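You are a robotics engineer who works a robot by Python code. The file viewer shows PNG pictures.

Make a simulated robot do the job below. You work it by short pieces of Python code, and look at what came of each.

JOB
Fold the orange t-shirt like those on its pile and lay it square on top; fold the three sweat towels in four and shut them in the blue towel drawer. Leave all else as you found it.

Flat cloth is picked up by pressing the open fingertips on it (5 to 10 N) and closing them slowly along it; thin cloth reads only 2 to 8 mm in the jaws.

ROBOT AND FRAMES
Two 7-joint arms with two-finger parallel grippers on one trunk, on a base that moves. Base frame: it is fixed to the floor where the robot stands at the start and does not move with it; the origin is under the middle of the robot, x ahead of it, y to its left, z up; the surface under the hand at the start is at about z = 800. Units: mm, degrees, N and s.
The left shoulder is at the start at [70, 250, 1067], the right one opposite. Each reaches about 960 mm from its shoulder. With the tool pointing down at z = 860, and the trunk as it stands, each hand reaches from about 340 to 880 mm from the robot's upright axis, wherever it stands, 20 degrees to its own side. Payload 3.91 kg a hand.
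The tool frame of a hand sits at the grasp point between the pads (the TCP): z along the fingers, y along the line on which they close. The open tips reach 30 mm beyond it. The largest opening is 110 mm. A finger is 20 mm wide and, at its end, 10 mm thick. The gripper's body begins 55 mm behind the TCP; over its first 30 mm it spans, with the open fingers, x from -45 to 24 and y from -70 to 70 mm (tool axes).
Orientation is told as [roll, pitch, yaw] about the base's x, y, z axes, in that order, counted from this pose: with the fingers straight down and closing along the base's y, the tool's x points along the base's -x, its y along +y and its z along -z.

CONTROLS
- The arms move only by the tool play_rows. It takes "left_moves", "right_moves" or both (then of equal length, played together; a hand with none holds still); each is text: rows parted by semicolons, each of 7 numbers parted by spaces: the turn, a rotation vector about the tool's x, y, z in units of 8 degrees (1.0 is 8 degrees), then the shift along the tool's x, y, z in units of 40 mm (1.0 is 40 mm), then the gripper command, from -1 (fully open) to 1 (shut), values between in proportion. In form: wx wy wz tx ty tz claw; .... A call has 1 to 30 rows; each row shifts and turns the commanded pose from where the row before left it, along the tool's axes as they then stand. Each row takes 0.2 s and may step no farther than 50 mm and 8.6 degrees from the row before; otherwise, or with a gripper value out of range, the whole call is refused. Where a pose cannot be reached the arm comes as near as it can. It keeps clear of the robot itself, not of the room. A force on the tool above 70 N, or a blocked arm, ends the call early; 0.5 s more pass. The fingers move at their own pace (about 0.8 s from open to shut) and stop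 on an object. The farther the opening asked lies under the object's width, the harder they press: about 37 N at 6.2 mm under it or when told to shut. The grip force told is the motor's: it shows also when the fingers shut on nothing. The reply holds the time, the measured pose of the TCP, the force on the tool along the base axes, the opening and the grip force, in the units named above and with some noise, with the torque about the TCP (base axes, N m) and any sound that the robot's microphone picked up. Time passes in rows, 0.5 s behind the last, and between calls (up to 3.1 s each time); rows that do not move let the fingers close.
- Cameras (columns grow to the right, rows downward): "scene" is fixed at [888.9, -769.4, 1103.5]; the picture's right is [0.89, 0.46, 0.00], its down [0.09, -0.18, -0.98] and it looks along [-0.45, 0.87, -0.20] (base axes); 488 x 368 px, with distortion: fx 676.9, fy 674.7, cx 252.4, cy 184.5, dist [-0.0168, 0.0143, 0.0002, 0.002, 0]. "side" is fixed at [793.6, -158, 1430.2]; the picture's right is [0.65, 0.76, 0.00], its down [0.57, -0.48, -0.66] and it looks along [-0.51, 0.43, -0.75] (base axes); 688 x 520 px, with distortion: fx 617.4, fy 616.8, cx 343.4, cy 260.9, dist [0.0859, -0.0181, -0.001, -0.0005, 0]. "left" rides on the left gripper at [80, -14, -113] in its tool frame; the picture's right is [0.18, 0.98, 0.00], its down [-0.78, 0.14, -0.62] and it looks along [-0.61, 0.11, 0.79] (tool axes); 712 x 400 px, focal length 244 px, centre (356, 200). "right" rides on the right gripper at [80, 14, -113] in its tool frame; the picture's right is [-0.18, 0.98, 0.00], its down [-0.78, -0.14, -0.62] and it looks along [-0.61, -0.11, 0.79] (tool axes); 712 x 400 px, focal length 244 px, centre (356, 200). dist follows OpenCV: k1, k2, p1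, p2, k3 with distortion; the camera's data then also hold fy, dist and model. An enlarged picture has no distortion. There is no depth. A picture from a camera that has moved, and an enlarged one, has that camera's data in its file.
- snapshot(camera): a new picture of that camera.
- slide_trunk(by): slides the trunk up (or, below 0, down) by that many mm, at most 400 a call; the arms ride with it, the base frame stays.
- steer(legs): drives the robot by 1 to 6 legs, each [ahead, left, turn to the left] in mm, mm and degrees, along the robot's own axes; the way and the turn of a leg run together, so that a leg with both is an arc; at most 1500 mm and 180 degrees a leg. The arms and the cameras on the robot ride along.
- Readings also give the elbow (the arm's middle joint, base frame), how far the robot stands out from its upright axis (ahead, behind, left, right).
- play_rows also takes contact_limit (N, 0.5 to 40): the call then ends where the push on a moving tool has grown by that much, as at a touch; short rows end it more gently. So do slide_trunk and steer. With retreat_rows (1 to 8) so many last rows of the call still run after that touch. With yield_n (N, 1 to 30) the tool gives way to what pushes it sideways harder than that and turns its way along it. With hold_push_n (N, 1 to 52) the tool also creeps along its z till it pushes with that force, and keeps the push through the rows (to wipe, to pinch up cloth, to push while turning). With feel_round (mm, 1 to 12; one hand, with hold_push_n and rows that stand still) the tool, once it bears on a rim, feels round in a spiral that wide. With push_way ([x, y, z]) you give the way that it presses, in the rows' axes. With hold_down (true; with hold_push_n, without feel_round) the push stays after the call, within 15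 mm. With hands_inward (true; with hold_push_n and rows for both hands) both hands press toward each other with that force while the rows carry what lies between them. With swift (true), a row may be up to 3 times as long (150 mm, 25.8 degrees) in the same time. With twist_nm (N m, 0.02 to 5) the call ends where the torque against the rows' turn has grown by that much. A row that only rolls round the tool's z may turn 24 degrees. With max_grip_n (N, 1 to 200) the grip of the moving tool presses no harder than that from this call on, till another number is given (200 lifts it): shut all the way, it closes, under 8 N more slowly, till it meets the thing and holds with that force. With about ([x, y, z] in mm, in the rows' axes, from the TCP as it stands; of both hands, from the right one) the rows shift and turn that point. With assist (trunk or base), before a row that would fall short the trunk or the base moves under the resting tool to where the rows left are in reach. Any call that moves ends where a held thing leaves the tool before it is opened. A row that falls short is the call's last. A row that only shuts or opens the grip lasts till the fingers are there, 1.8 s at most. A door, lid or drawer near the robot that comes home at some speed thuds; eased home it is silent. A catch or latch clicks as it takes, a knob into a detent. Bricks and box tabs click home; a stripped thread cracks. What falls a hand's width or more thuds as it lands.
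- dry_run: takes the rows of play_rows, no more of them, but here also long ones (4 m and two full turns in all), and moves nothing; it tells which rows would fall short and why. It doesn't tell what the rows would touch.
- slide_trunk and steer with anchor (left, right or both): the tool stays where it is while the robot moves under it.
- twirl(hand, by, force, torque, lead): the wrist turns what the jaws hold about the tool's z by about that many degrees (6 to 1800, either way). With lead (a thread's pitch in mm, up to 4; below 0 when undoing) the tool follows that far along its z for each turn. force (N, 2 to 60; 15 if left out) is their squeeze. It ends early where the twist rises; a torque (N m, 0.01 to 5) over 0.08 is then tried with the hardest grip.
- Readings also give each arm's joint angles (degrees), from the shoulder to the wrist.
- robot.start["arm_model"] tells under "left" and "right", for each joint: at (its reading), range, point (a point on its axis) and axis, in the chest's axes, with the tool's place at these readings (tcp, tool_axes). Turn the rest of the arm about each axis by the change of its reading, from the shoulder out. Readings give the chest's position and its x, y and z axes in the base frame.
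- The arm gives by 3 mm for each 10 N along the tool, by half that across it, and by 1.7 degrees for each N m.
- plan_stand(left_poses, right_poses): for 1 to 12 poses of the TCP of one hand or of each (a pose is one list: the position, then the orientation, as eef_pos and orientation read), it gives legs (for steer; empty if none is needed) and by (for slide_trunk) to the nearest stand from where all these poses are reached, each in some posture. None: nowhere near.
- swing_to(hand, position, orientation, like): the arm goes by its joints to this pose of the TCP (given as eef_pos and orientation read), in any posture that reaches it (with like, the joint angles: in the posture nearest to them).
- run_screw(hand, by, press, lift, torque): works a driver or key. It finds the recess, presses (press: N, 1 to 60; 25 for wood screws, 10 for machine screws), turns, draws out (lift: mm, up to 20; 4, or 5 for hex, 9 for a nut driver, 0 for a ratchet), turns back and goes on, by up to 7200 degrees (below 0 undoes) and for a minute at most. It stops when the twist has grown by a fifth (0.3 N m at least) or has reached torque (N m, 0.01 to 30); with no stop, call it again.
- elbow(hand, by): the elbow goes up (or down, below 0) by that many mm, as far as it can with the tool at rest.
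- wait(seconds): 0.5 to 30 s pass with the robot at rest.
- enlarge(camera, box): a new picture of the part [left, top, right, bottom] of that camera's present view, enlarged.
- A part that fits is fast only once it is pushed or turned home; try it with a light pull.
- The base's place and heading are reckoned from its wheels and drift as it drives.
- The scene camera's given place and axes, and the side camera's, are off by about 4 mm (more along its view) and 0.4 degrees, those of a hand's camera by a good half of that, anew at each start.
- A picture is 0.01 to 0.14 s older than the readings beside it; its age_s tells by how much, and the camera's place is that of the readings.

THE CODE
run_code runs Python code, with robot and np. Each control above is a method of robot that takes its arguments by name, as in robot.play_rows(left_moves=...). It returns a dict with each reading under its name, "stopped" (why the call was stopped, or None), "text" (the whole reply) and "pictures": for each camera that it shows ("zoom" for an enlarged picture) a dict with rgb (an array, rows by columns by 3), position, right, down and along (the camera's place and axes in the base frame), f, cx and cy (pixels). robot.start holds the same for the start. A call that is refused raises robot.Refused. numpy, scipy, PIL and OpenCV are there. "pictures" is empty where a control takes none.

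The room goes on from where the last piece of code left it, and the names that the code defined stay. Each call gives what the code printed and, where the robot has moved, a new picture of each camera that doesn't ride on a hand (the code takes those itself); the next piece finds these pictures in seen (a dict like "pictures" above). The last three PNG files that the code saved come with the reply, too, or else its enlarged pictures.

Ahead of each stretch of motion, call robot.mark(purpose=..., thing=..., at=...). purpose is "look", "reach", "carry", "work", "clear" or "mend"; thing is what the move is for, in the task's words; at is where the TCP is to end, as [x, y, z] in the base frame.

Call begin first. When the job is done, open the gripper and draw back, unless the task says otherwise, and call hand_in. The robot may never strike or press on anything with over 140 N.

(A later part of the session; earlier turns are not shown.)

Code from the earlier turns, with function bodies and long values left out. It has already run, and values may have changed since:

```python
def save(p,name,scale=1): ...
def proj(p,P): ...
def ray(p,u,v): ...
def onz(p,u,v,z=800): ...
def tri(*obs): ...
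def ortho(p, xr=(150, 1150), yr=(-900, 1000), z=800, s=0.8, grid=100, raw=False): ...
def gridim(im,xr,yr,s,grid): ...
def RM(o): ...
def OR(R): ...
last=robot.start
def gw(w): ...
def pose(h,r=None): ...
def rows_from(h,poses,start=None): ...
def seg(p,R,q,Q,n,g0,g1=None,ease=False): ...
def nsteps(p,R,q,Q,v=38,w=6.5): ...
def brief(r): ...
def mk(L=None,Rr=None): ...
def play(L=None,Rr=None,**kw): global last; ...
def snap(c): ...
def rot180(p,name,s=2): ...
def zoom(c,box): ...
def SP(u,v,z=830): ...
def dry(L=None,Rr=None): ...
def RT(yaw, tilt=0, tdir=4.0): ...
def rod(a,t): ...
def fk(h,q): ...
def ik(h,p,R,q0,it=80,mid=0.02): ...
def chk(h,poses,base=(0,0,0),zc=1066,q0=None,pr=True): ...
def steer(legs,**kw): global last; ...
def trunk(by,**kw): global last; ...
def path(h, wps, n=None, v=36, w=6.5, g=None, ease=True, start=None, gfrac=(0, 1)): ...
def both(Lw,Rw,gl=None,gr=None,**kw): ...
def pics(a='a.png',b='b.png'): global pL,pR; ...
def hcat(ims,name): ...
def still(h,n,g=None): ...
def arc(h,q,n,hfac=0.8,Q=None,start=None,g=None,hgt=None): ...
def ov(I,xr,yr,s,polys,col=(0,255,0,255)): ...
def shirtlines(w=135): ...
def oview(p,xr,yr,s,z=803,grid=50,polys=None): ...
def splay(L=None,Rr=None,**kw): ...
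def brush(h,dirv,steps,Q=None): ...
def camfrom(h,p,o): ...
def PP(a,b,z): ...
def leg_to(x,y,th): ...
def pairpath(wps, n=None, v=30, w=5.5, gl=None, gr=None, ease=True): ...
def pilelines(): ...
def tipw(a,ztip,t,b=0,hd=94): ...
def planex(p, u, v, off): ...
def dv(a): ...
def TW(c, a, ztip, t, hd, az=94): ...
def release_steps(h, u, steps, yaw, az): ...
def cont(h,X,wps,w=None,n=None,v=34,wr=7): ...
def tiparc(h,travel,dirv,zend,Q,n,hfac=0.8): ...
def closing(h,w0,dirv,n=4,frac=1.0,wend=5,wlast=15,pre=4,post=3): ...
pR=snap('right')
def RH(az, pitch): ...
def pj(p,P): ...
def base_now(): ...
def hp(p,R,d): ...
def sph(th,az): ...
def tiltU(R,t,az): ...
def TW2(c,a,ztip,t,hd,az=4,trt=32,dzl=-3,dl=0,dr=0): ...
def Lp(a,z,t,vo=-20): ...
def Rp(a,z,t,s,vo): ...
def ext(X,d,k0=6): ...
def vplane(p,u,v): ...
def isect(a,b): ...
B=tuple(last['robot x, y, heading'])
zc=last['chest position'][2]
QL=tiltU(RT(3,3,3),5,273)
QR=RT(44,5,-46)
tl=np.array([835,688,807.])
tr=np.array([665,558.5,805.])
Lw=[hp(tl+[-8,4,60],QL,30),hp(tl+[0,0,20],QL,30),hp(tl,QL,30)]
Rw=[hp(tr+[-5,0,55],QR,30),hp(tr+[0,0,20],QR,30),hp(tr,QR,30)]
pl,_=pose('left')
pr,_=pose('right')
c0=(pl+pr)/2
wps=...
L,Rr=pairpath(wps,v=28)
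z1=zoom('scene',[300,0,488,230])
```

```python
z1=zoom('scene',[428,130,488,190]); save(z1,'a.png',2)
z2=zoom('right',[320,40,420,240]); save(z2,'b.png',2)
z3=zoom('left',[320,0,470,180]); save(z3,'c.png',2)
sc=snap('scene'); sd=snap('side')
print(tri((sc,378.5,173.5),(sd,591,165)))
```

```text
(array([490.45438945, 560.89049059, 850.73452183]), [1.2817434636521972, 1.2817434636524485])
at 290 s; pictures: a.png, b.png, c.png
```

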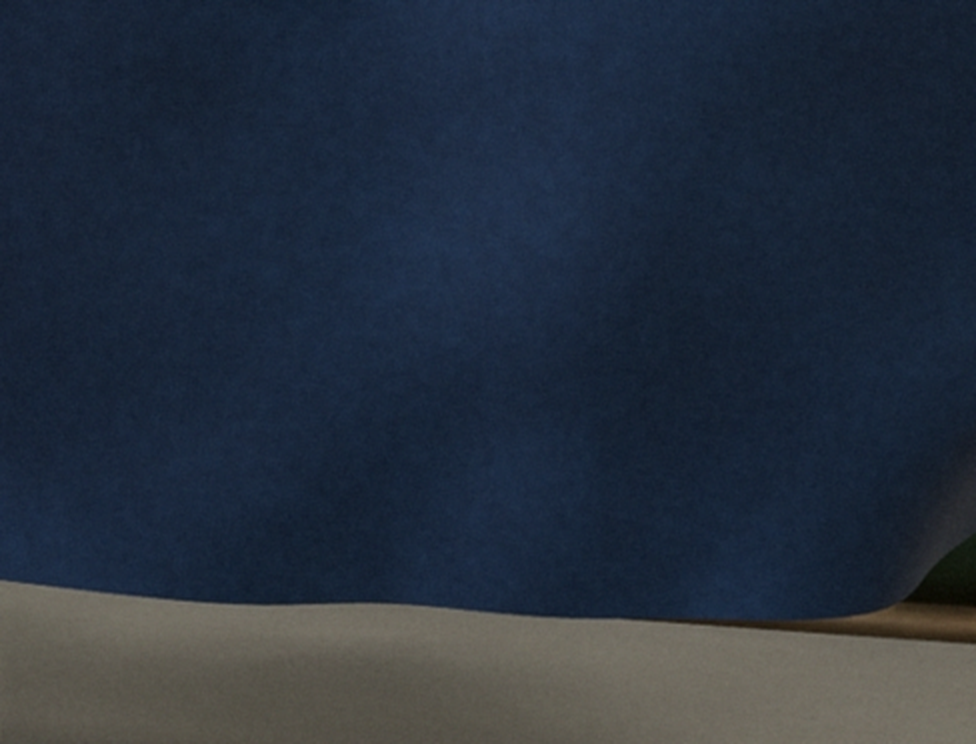

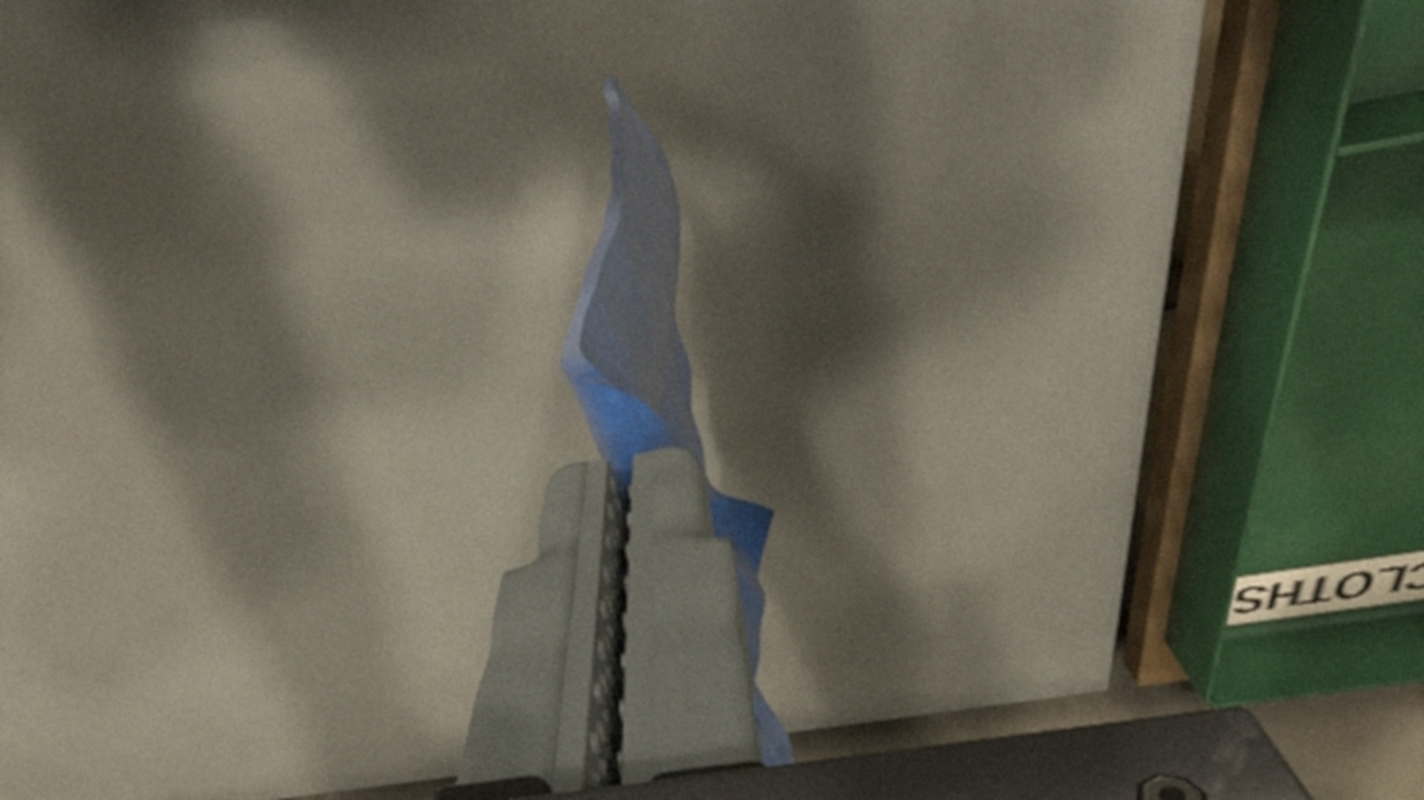

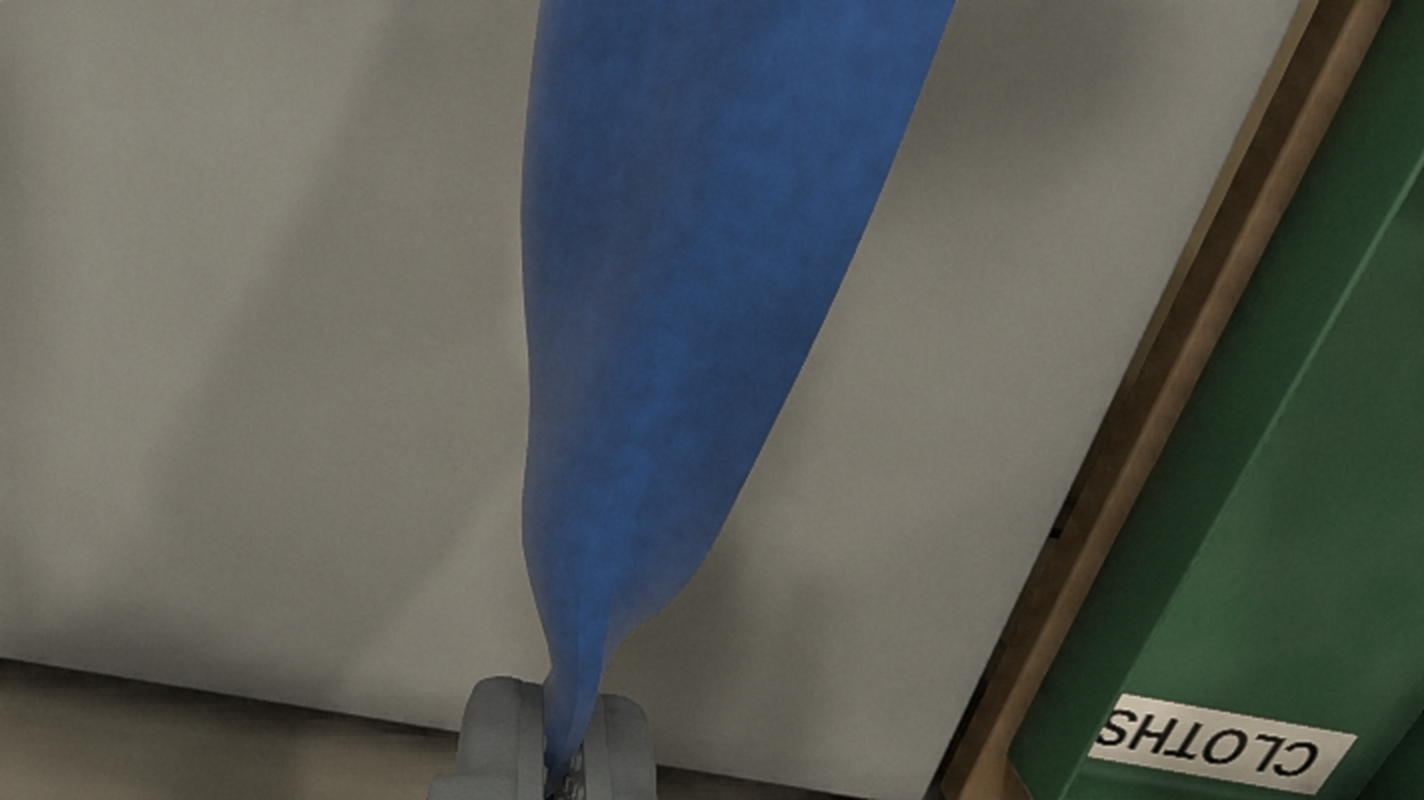

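```python
def TW3(c,a,ztip,t,hd,az=4,dzl=0,dl=0,dr=0,fw=4):
    u=dv(az+90); v=dv(az); m=np.array([c[0],c[1],ztip])+u*a
    Rl=tiltU(RT(az,0,az),t,az+90); Rq=tiltU(RT(az,fw,az),t,az+90)
    return hp(m+v*hd+u*dl+[0,0,dzl],Rl,30),hp(m-v*hd+u*dr,Rq,30)
cB=(452,690)
W=[TW3(cB,33,1165,0,111),TW3(cB,27,1134,2,112),TW3(cB,-28,1104,4,112),TW3(cB,-116,1041,3,112),TW3(cB,-184,971,-2,112),TW3(cB,-90,890,-12,112),TW3(cB,10,817,-20,112),TW3(cB,60,850,0,112)]
for bb in [(-110,620,3.7),(-125,610,3.7)]:
    chk('left',[w[0] for w in W],bb,zc);chk('right',[w[1] for w in W],bb,zc)
```

```text
l [ 560.  731. 1195.] q [ 114   16 -103   69  113  -93   51] err 0 0 margin 22 j6 elbow [ 294.  987. 1358.]
   l [ 562.  724. 1164.] q [ 113   15 -106   69  113  -90   52] err 0 0 margin 25 j6 elbow [ 299.  978. 1353.]
   l [ 566.  668. 1134.] q [ 110    7 -107   65  112  -89   54] err 0 0 margin 26 j6 elbow [ 316.  927. 1340.]
   l [ 572.  581. 1071.] q [ 103   -4 -105   55  108  -87   57] err 0 0 margin 19 j2 elbow [ 333.  852. 1289.]
   l [ 576.  515. 1001.] q [  93  -11 -101   46  102  -82   56] err 0 0 margin 12 j2 elbow [ 336.  802. 1226.]
   l [570. 614. 919.] q [  87    8 -101   66   99  -68   56] err 0 0 margin 31 j2 elbow [ 337.  934. 1181.]
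   l [562. 718. 845.] q [  79   22 -100   72   99  -58   45] err 0 0 margin 45 j2 elbow [ 303. 1030. 1132.]
   l [560. 758. 880.] q [  88   19 -108   73   94  -71   54] err 0 0 margin 39 j3 elbow [ 317. 1012. 1187.]
   r [ 337.  715. 1195.] q [117  10 -91 101 113 -88  90] err 0 0 margin 27 j6 elbow [ 330.  344. 1385.]
   r [ 336.  708. 1164.] q [115  12 -93 105 110 -84  91] err 0 0 margin 31 j6 elbow [ 337.  330. 1369.]
   r [ 340.  652. 1134.] q [112  21 -95 113 106 -81  90] err 0 0 margin 31 j4 elbow [ 334.  268. 1347.]
   r [ 346.  565. 1071.] q [ 108   34 -101  123   99  -79   87] err 0 0 margin 21 j4 elbow [ 313.  187. 1308.]
   r [ 351.  500. 1001.] q [ 104   41 -108  126   89  -78   84] err 0 0 margin 18 j4 elbow [ 297.  147. 1275.]
   r [344. 598. 919.] q [  96   18 -113  114   84  -81   96] err 0 0 margin 30 j4 elbow [ 365.  295. 1241.]
   r [337. 702. 845.] q [  85   -1 -113   94   82  -89   97] err 0 0 margin 22 j2 elbow [ 369.  426. 1163.]
   r [334. 742. 880.] q [  85    5 -105  101   78  -76   98] err 0 0 margin 28 j2 elbow [ 373.  386. 1163.]
   l [ 560.  731. 1195.] q [ 113   15 -104   65  113  -93   48] err 0 0 margin 22 j6 elbow [ 282.  973. 1356.]
   l [ 562.  724. 1164.] q [ 113   14 -107   66  113  -91   49] err 0 0 margin 24 j6 elbow [ 286.  964. 1352.]
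   l [ 566.  668. 1134.] q [ 110    7 -108   61  113  -90   51] err 0 0 margin 25 j6 elbow [ 302.  913. 1338.]
   l [ 572.  581. 1071.] q [ 102   -4 -106   52  108  -87   54] err 0 0 margin 19 j2 elbow [ 319.  839. 1286.]
   l [ 576.  515. 1001.] q [  93  -12 -101   42  102  -83   53] err 0 0 margin 11 j2 elbow [ 320.  788. 1224.]
   l [570. 614. 919.] q [  87    8 -101   62  100  -68   53] err 0 0 margin 31 j2 elbow [ 323.  922. 1180.]
   l [562. 718. 845.] q [  79   22 -100   68  101  -59   42] err 0 0 margin 45 j2 elbow [ 290. 1015. 1131.]
   l [560. 758. 880.] q [  88   19 -108   70   95  -72   51] err 0 0 margin 39 j3 elbow [ 303.  999. 1186.]
   r [ 337.  715. 1195.] q [116   9 -92  98 112 -89  88] err 0 0 margin 26 j6 elbow [ 318.  344. 1382.]
   r [ 336.  708. 1164.] q [114  11 -93 102 110 -85  89] err 0 0 margin 30 j6 elbow [ 325.  330. 1365.]
   r [ 340.  652. 1134.] q [112  20 -95 110 106 -81  89] err 0 0 margin 34 j6 elbow [ 322.  268. 1345.]
   r [ 346.  565. 1071.] q [ 108   32 -101  119   99  -79   85] err 0 0 margin 25 j4 elbow [ 304.  188. 1308.]
   r [ 351.  500. 1001.] q [ 104   39 -108  123   90  -78   82] err 0 0 margin 21 j4 elbow [ 289.  148. 1276.]
   r [344. 598. 919.] q [  96   16 -113  111   85  -81   94] err 0 0 margin 33 j4 elbow [ 352.  293. 1242.]
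   r [337. 702. 845.] q [  84   -2 -112   91   82  -89   95] err 0 0 margin 21 j2 elbow [ 353.  423. 1159.]
   r [334. 742. 880.] q [  84    4 -104   97   78  -77   96] err 0 0 margin 27 j2 elbow [ 357.  383. 1159.]
at 290 s; pictures: none, as the robot has not moved
```

```python
l1=leg_to(-50,530,3.7)
a=-np.radians(3.7); Rm=np.array([[np.cos(a),-np.sin(a)],[np.sin(a),np.cos(a)]]); d=Rm@np.array([-75,80.])
print(l1,d)
# straight line check against the leg
s=np.array(B[:2]); e=np.array([-125,610.]); t=np.linspace(0,1,50)[:,None]; print(np.linalg.norm(s+(e-s)*t-np.array([197,798]),axis=1).min())
```

```text
[-101.01731434377277, 54.13171161871202, 0.0] [-69.68108671  84.67317258]
339.81795616468685
at 290 s; pictures: none, as the robot has not moved
```

```python
robot.mark(purpose='carry',thing='blue sweat towel',at=[546.,714.,1225.])
r=steer([leg_to(-125,610,3.7)]); print(brief(r)); print(r['robot x, y, heading'],r['stopped'])
B=tuple(last['robot x, y, heading']); zc=last['chest position'][2]
pics('a.png','b.png')
z1=zoom('scene',[240,0,460,200]); save(z1,'c.png',2)
```

```text
t=292.1 stop=None
 l p=[ 551.   721.4 1224.5] o=[0.1 0.1 3.9] F=[-0.2 -0.3 -0.4] w=3.8 gf=36.9 q=[ 110   15  -89   67  105 -103   53]
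 r p=[ 333.9  707.2 1224.9] o=[0.  0.1 4. ] F=[ 0.2 -0.3  0.1] w=2.6 gf=37.1 q=[118  11 -88  97 118 -93  87]
[-116.8, 612.0, 3.7] None
at 293 s; pictures: scene, side, a.png, b.png, c.png
```

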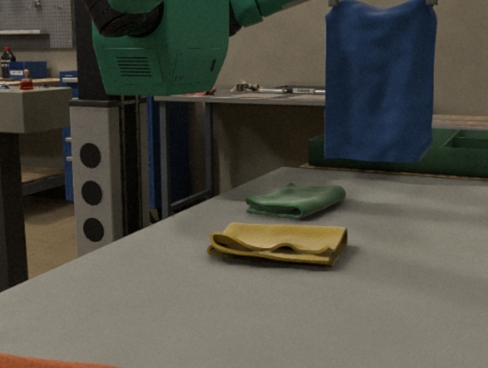

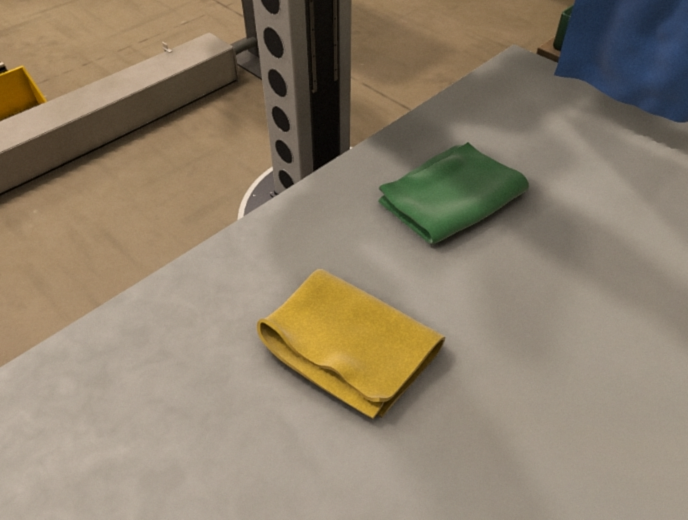

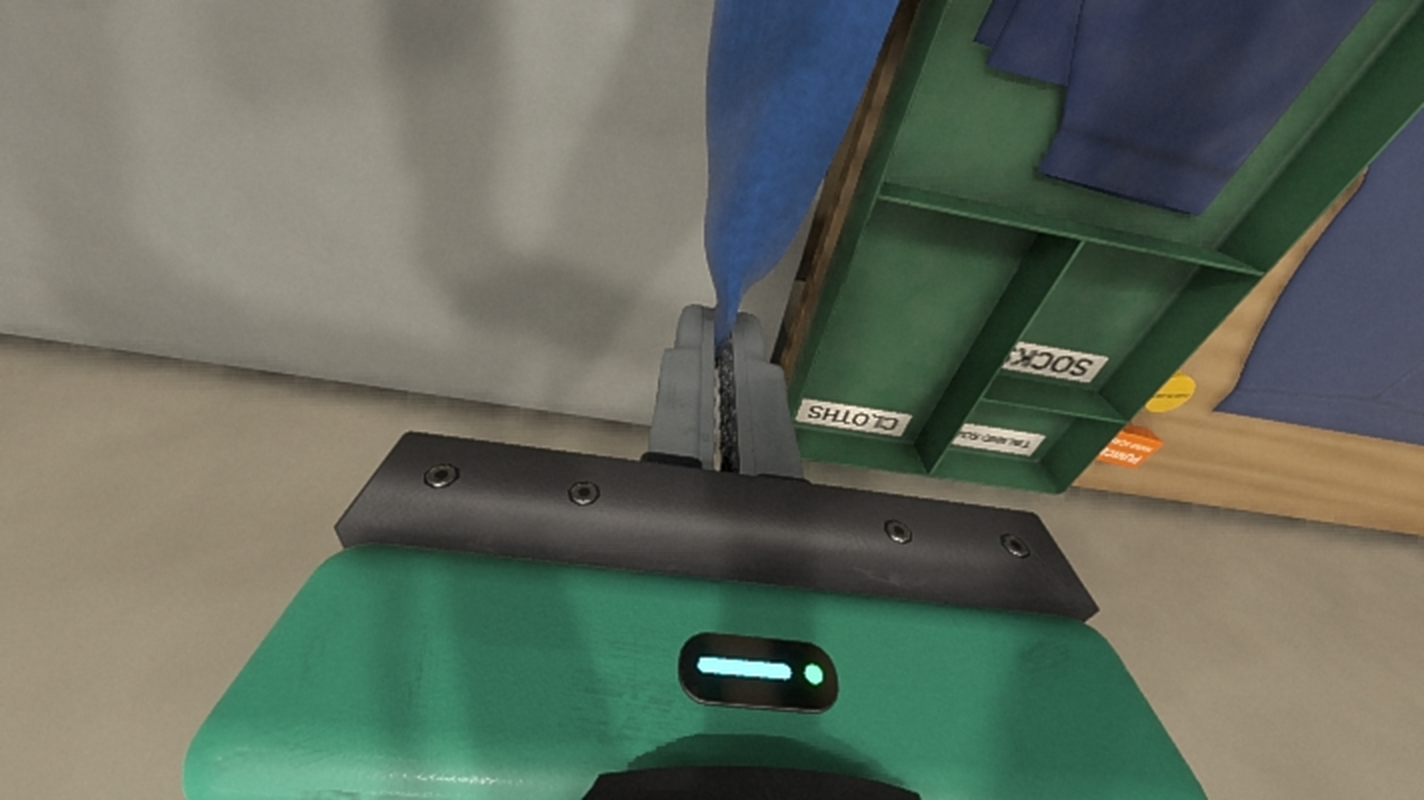

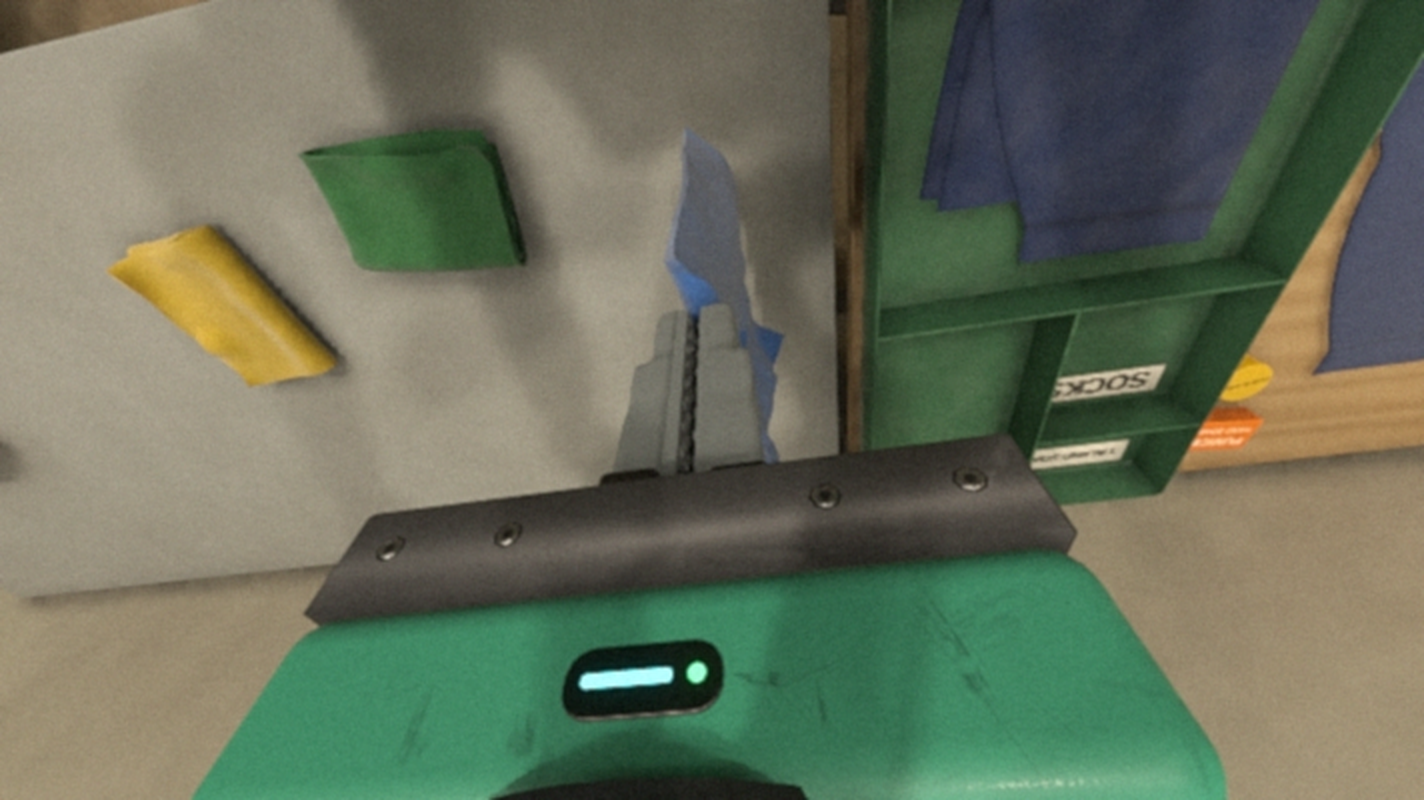

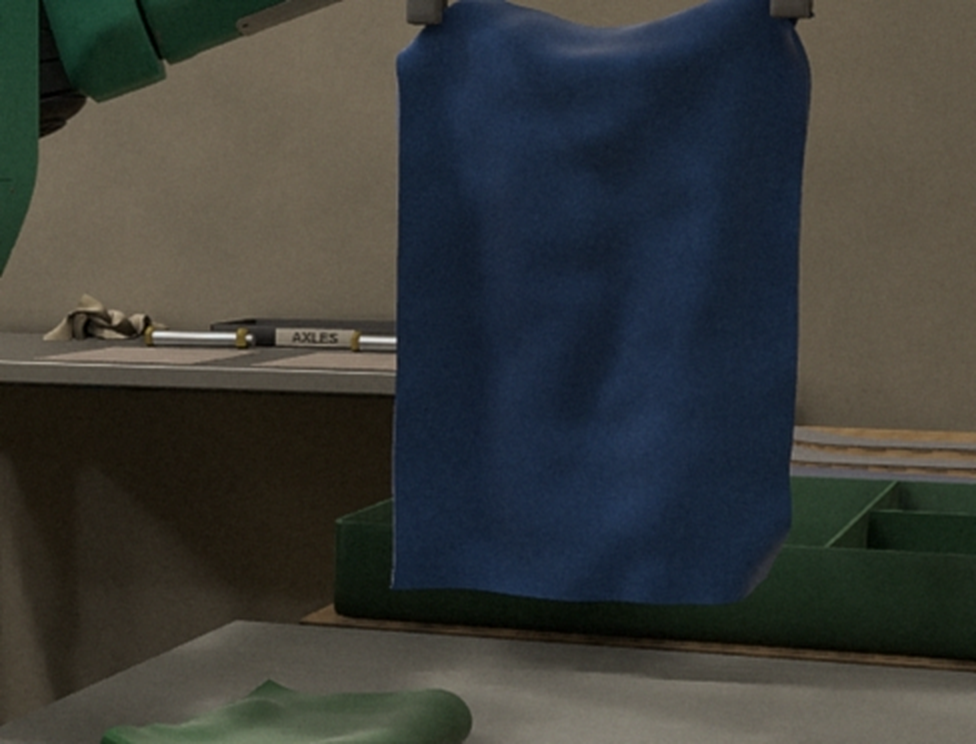

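```python
cB=(446,694)
W=[TW3(cB,27,1165,0,111,fw=1),TW3(cB,23,1135,2,113,fw=2),TW3(cB,-30,1105,4,114,fw=3),TW3(cB,-118,1042,3,114),TW3(cB,-186,972,-2,114)]
Lw=[w[0] for w in W]; Rw=[w[1] for w in W]
L,Rr=both(Lw,Rw,v=24)
robot.mark(purpose='work',thing='blue sweat towel',at=[float(x) for x in Lw[-1][0]])
r=splay(L,Rr)
pics('a.png','b.png')
z1=zoom('scene',[280,80,488,230]); save(z1,'c.png',2)
```

```text
t=297.6 stop=None
 l p=[ 573.5  518.3 1001.7] o=[-2.1  0.1  3.9] F=[-0.7 -0.2  0.3] w=3.8 gf=37.0 q=[ 92  -9 -94  48  95 -86  57]
 r p=[ 343.5  500.8 1002.2] o=[-1.9 -3.8  4.3] F=[ 0.7 -0.2 -0.3] w=2.6 gf=36.9 q=[ 104   40 -107  127   90  -79   84]
at 298 s; pictures: scene, side, a.png, b.png, c.png
```

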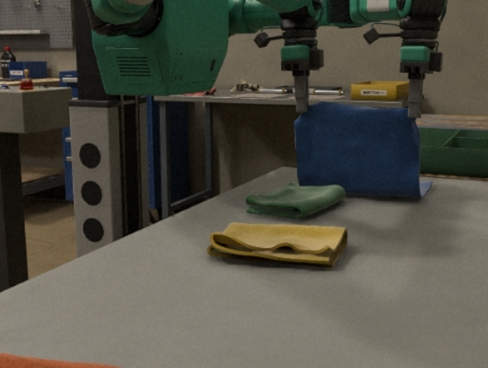

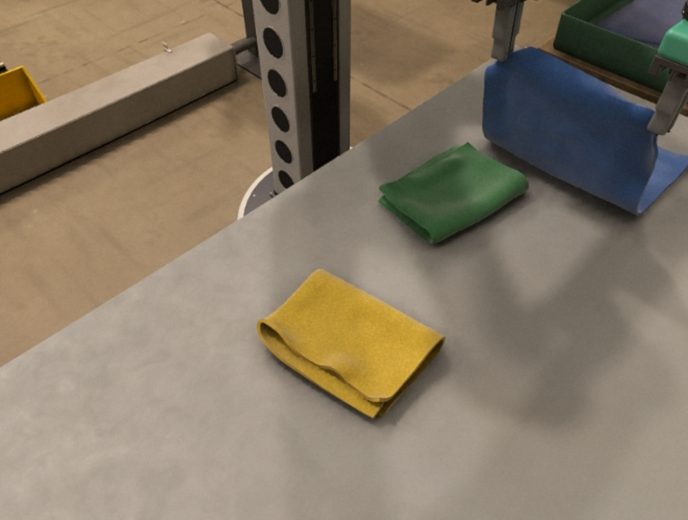

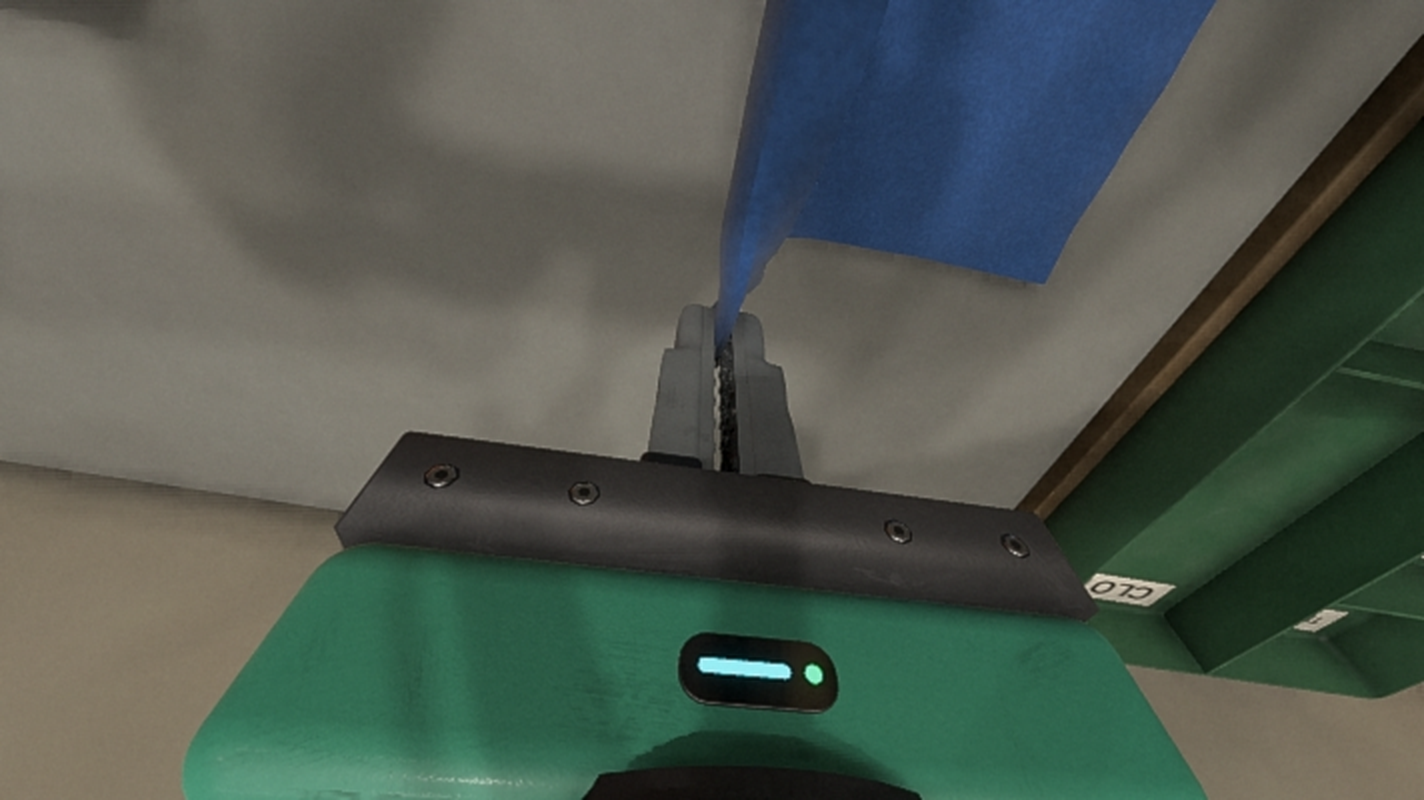

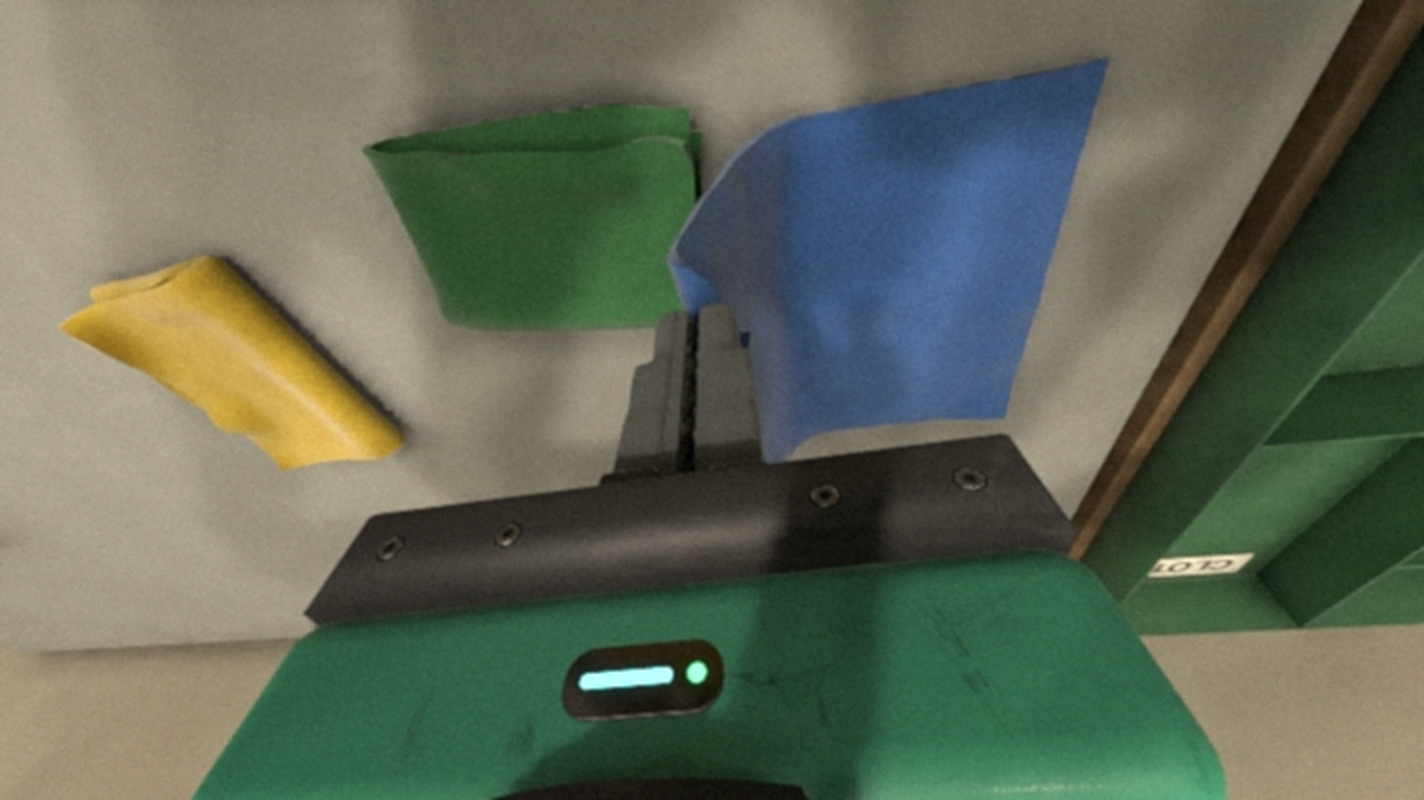

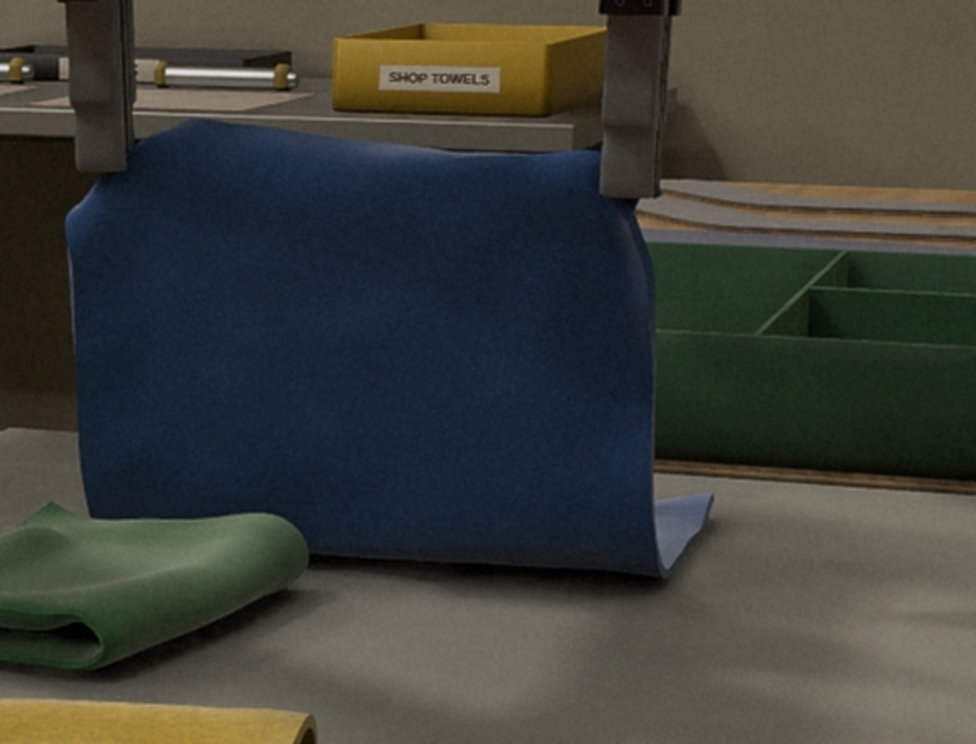

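```python
print('far',onz(pL,1046/2,284/2,806),onz(pR,1005/2,417/2,806),tri((pL,1046/2,284/2),(pR,1005/2,417/2)))
print('near',onz(pR,1108/2,59/2,803),'near edge',onz(pR,800/2,119/2,803),'far edge',onz(pL,830/2,241/2,803), 'free edge',onz(pL,1215/2,0,803))
z2=zoom('side',[465,10,565,100]); save(z2,'a.png',1.5)
z3=zoom('side',[610,80,688,170]); save(z3,'b.png',1.5)
z4=zoom('right',[315,105,395,185]); save(z4,'c.png',1.5)
```

```text
far [574.76687551 738.89298518 806.        ] [567.56558729 723.4333021  806.        ] (array([573.77545305, 732.28319774, 804.2898047 ]), [6.305347971369462, 6.3053479713695015])
near [312.78210305 703.54169335 803.        ] near edge [324.20095792 547.50455063 803.        ] far edge [585.25400941 591.72880364 803.        ] free edge [428.43435871 724.78451577 803.        ]
at 298 s; pictures: a.png, b.png, c.png
```

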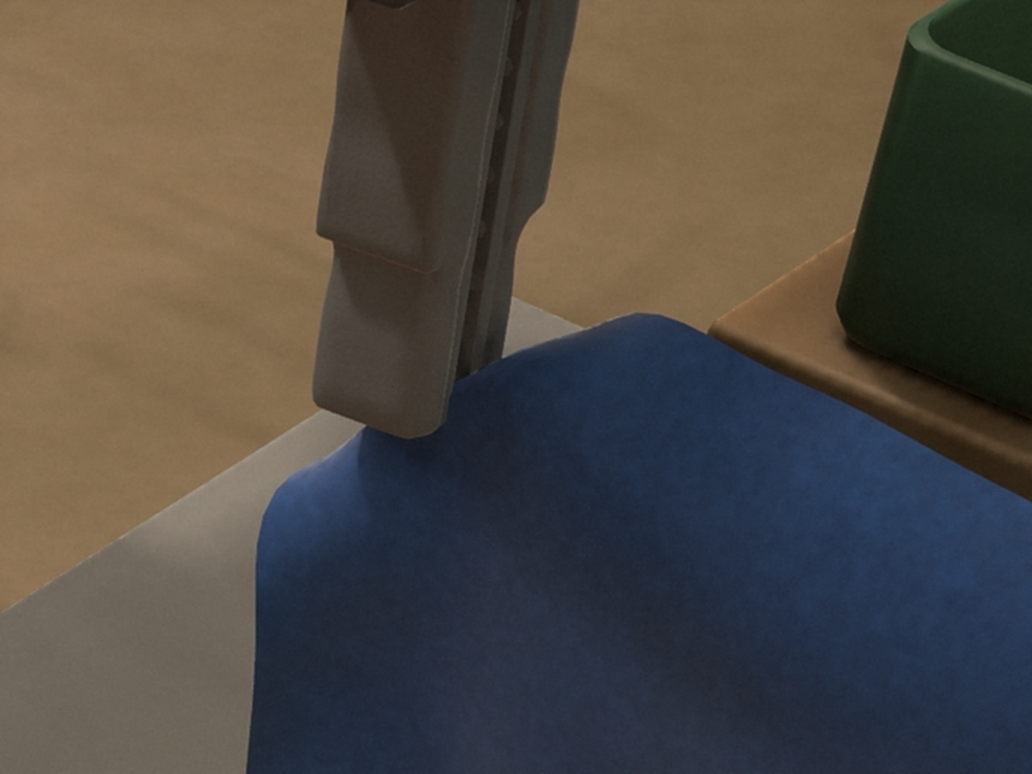

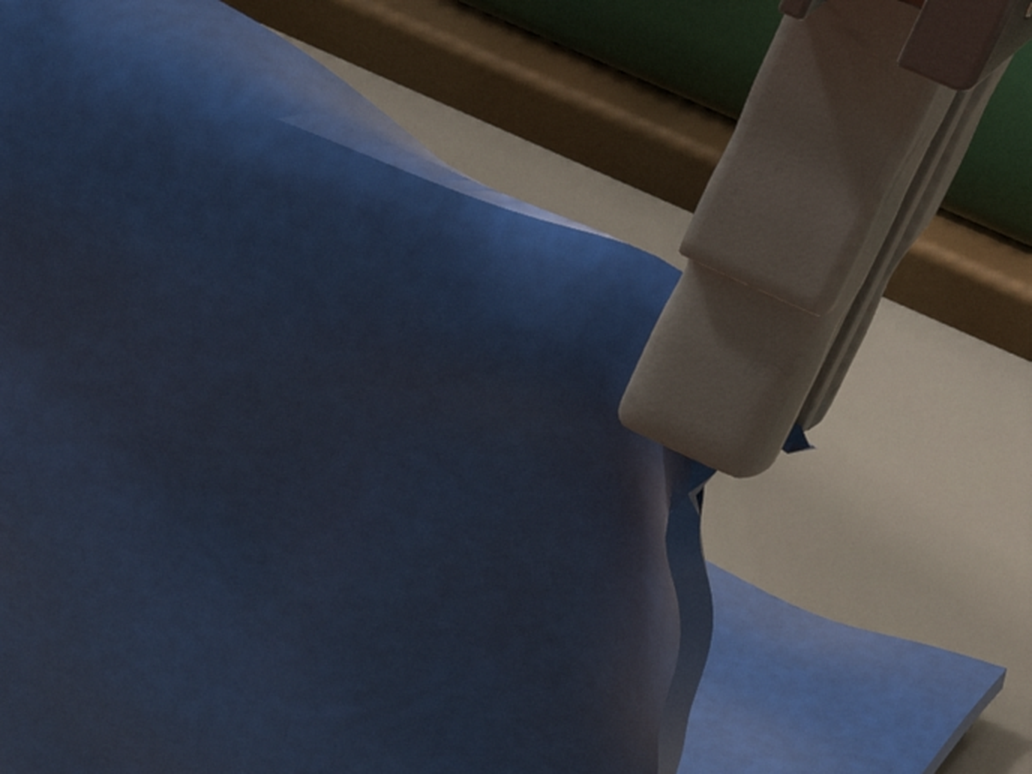

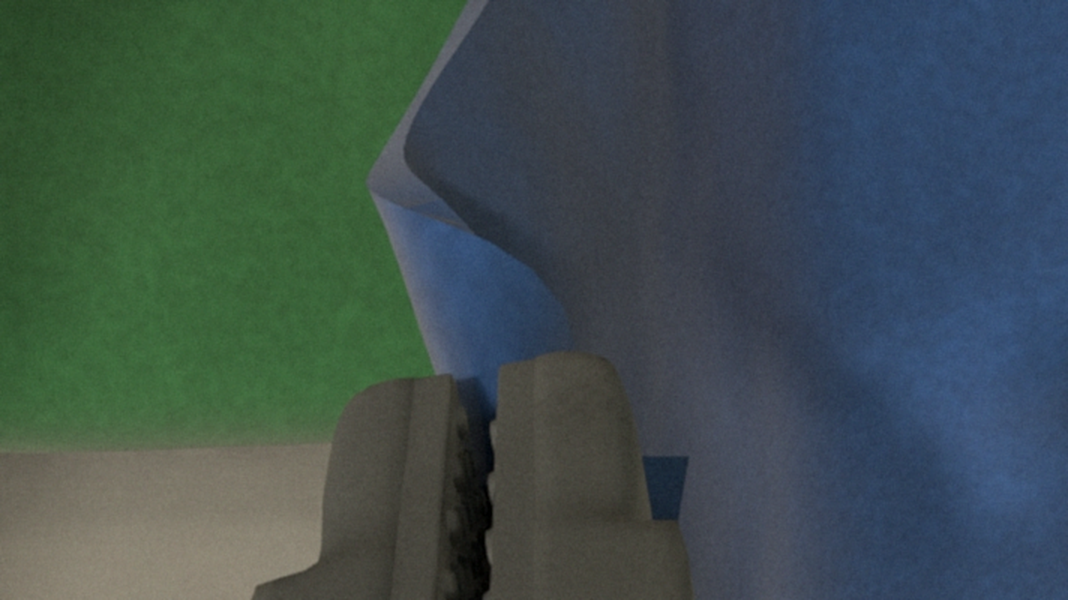

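```python
cl=np.array([573,732,0]); cr=np.array([314,709,0]); U4=dv(94.5); V4=dv(4.5)
def Lp(a,z,t,vo=-16): return hp(cl+U4*a+V4*vo+[0,0,z],tiltU(RT(4.5,0,4.5),t,94.5),30)
def Rp(a,z,t,vo=17): return hp(cr+U4*a+V4*vo+[0,0,z],tiltU(RT(4.5,4,4.5),t,94.5),30)
Lw=[Lp(-176,945,-5),Lp(-100,890,-9),Lp(-48,840,-10)]
Rw=[Rp(-176,945,-5),Rp(-100,890,-9),Rp(-48,839,-10)]
print([round(np.linalg.norm(a[0]+a[1][:,2]*30-b[0]-b[1][:,2]*30)) for a,b in zip(Lw,Rw)])
L,Rr=both(Lw,Rw,v=22,w=5)
robot.mark(purpose='work',thing='blue sweat towel',at=[float(x) for x in Lw[-1][0]])
r=splay(L,Rr)
pics('a.png','b.png')
z1=zoom('side',[470,20,688,220]); save(z1,'c.png',1.6)
```

```text
[227, 227, 227]
t=301.1 stop=None
 l p=[560.  688.4 869.9] o=[-9.9 -0.3  4.7] F=[-0.8  0.3  0.6] w=3.8 gf=37.3 q=[ 82  17 -98  71  91 -69  55]
 r p=[333.1 668.  868. ] o=[-10.2  -4.2   5.1] F=[ 0.2 -0.1 -0.1] w=2.6 gf=37.1 q=[  91    8 -113  106   81  -79   99]
at 301 s; pictures: scene, side, a.png, b.png, c.png
```

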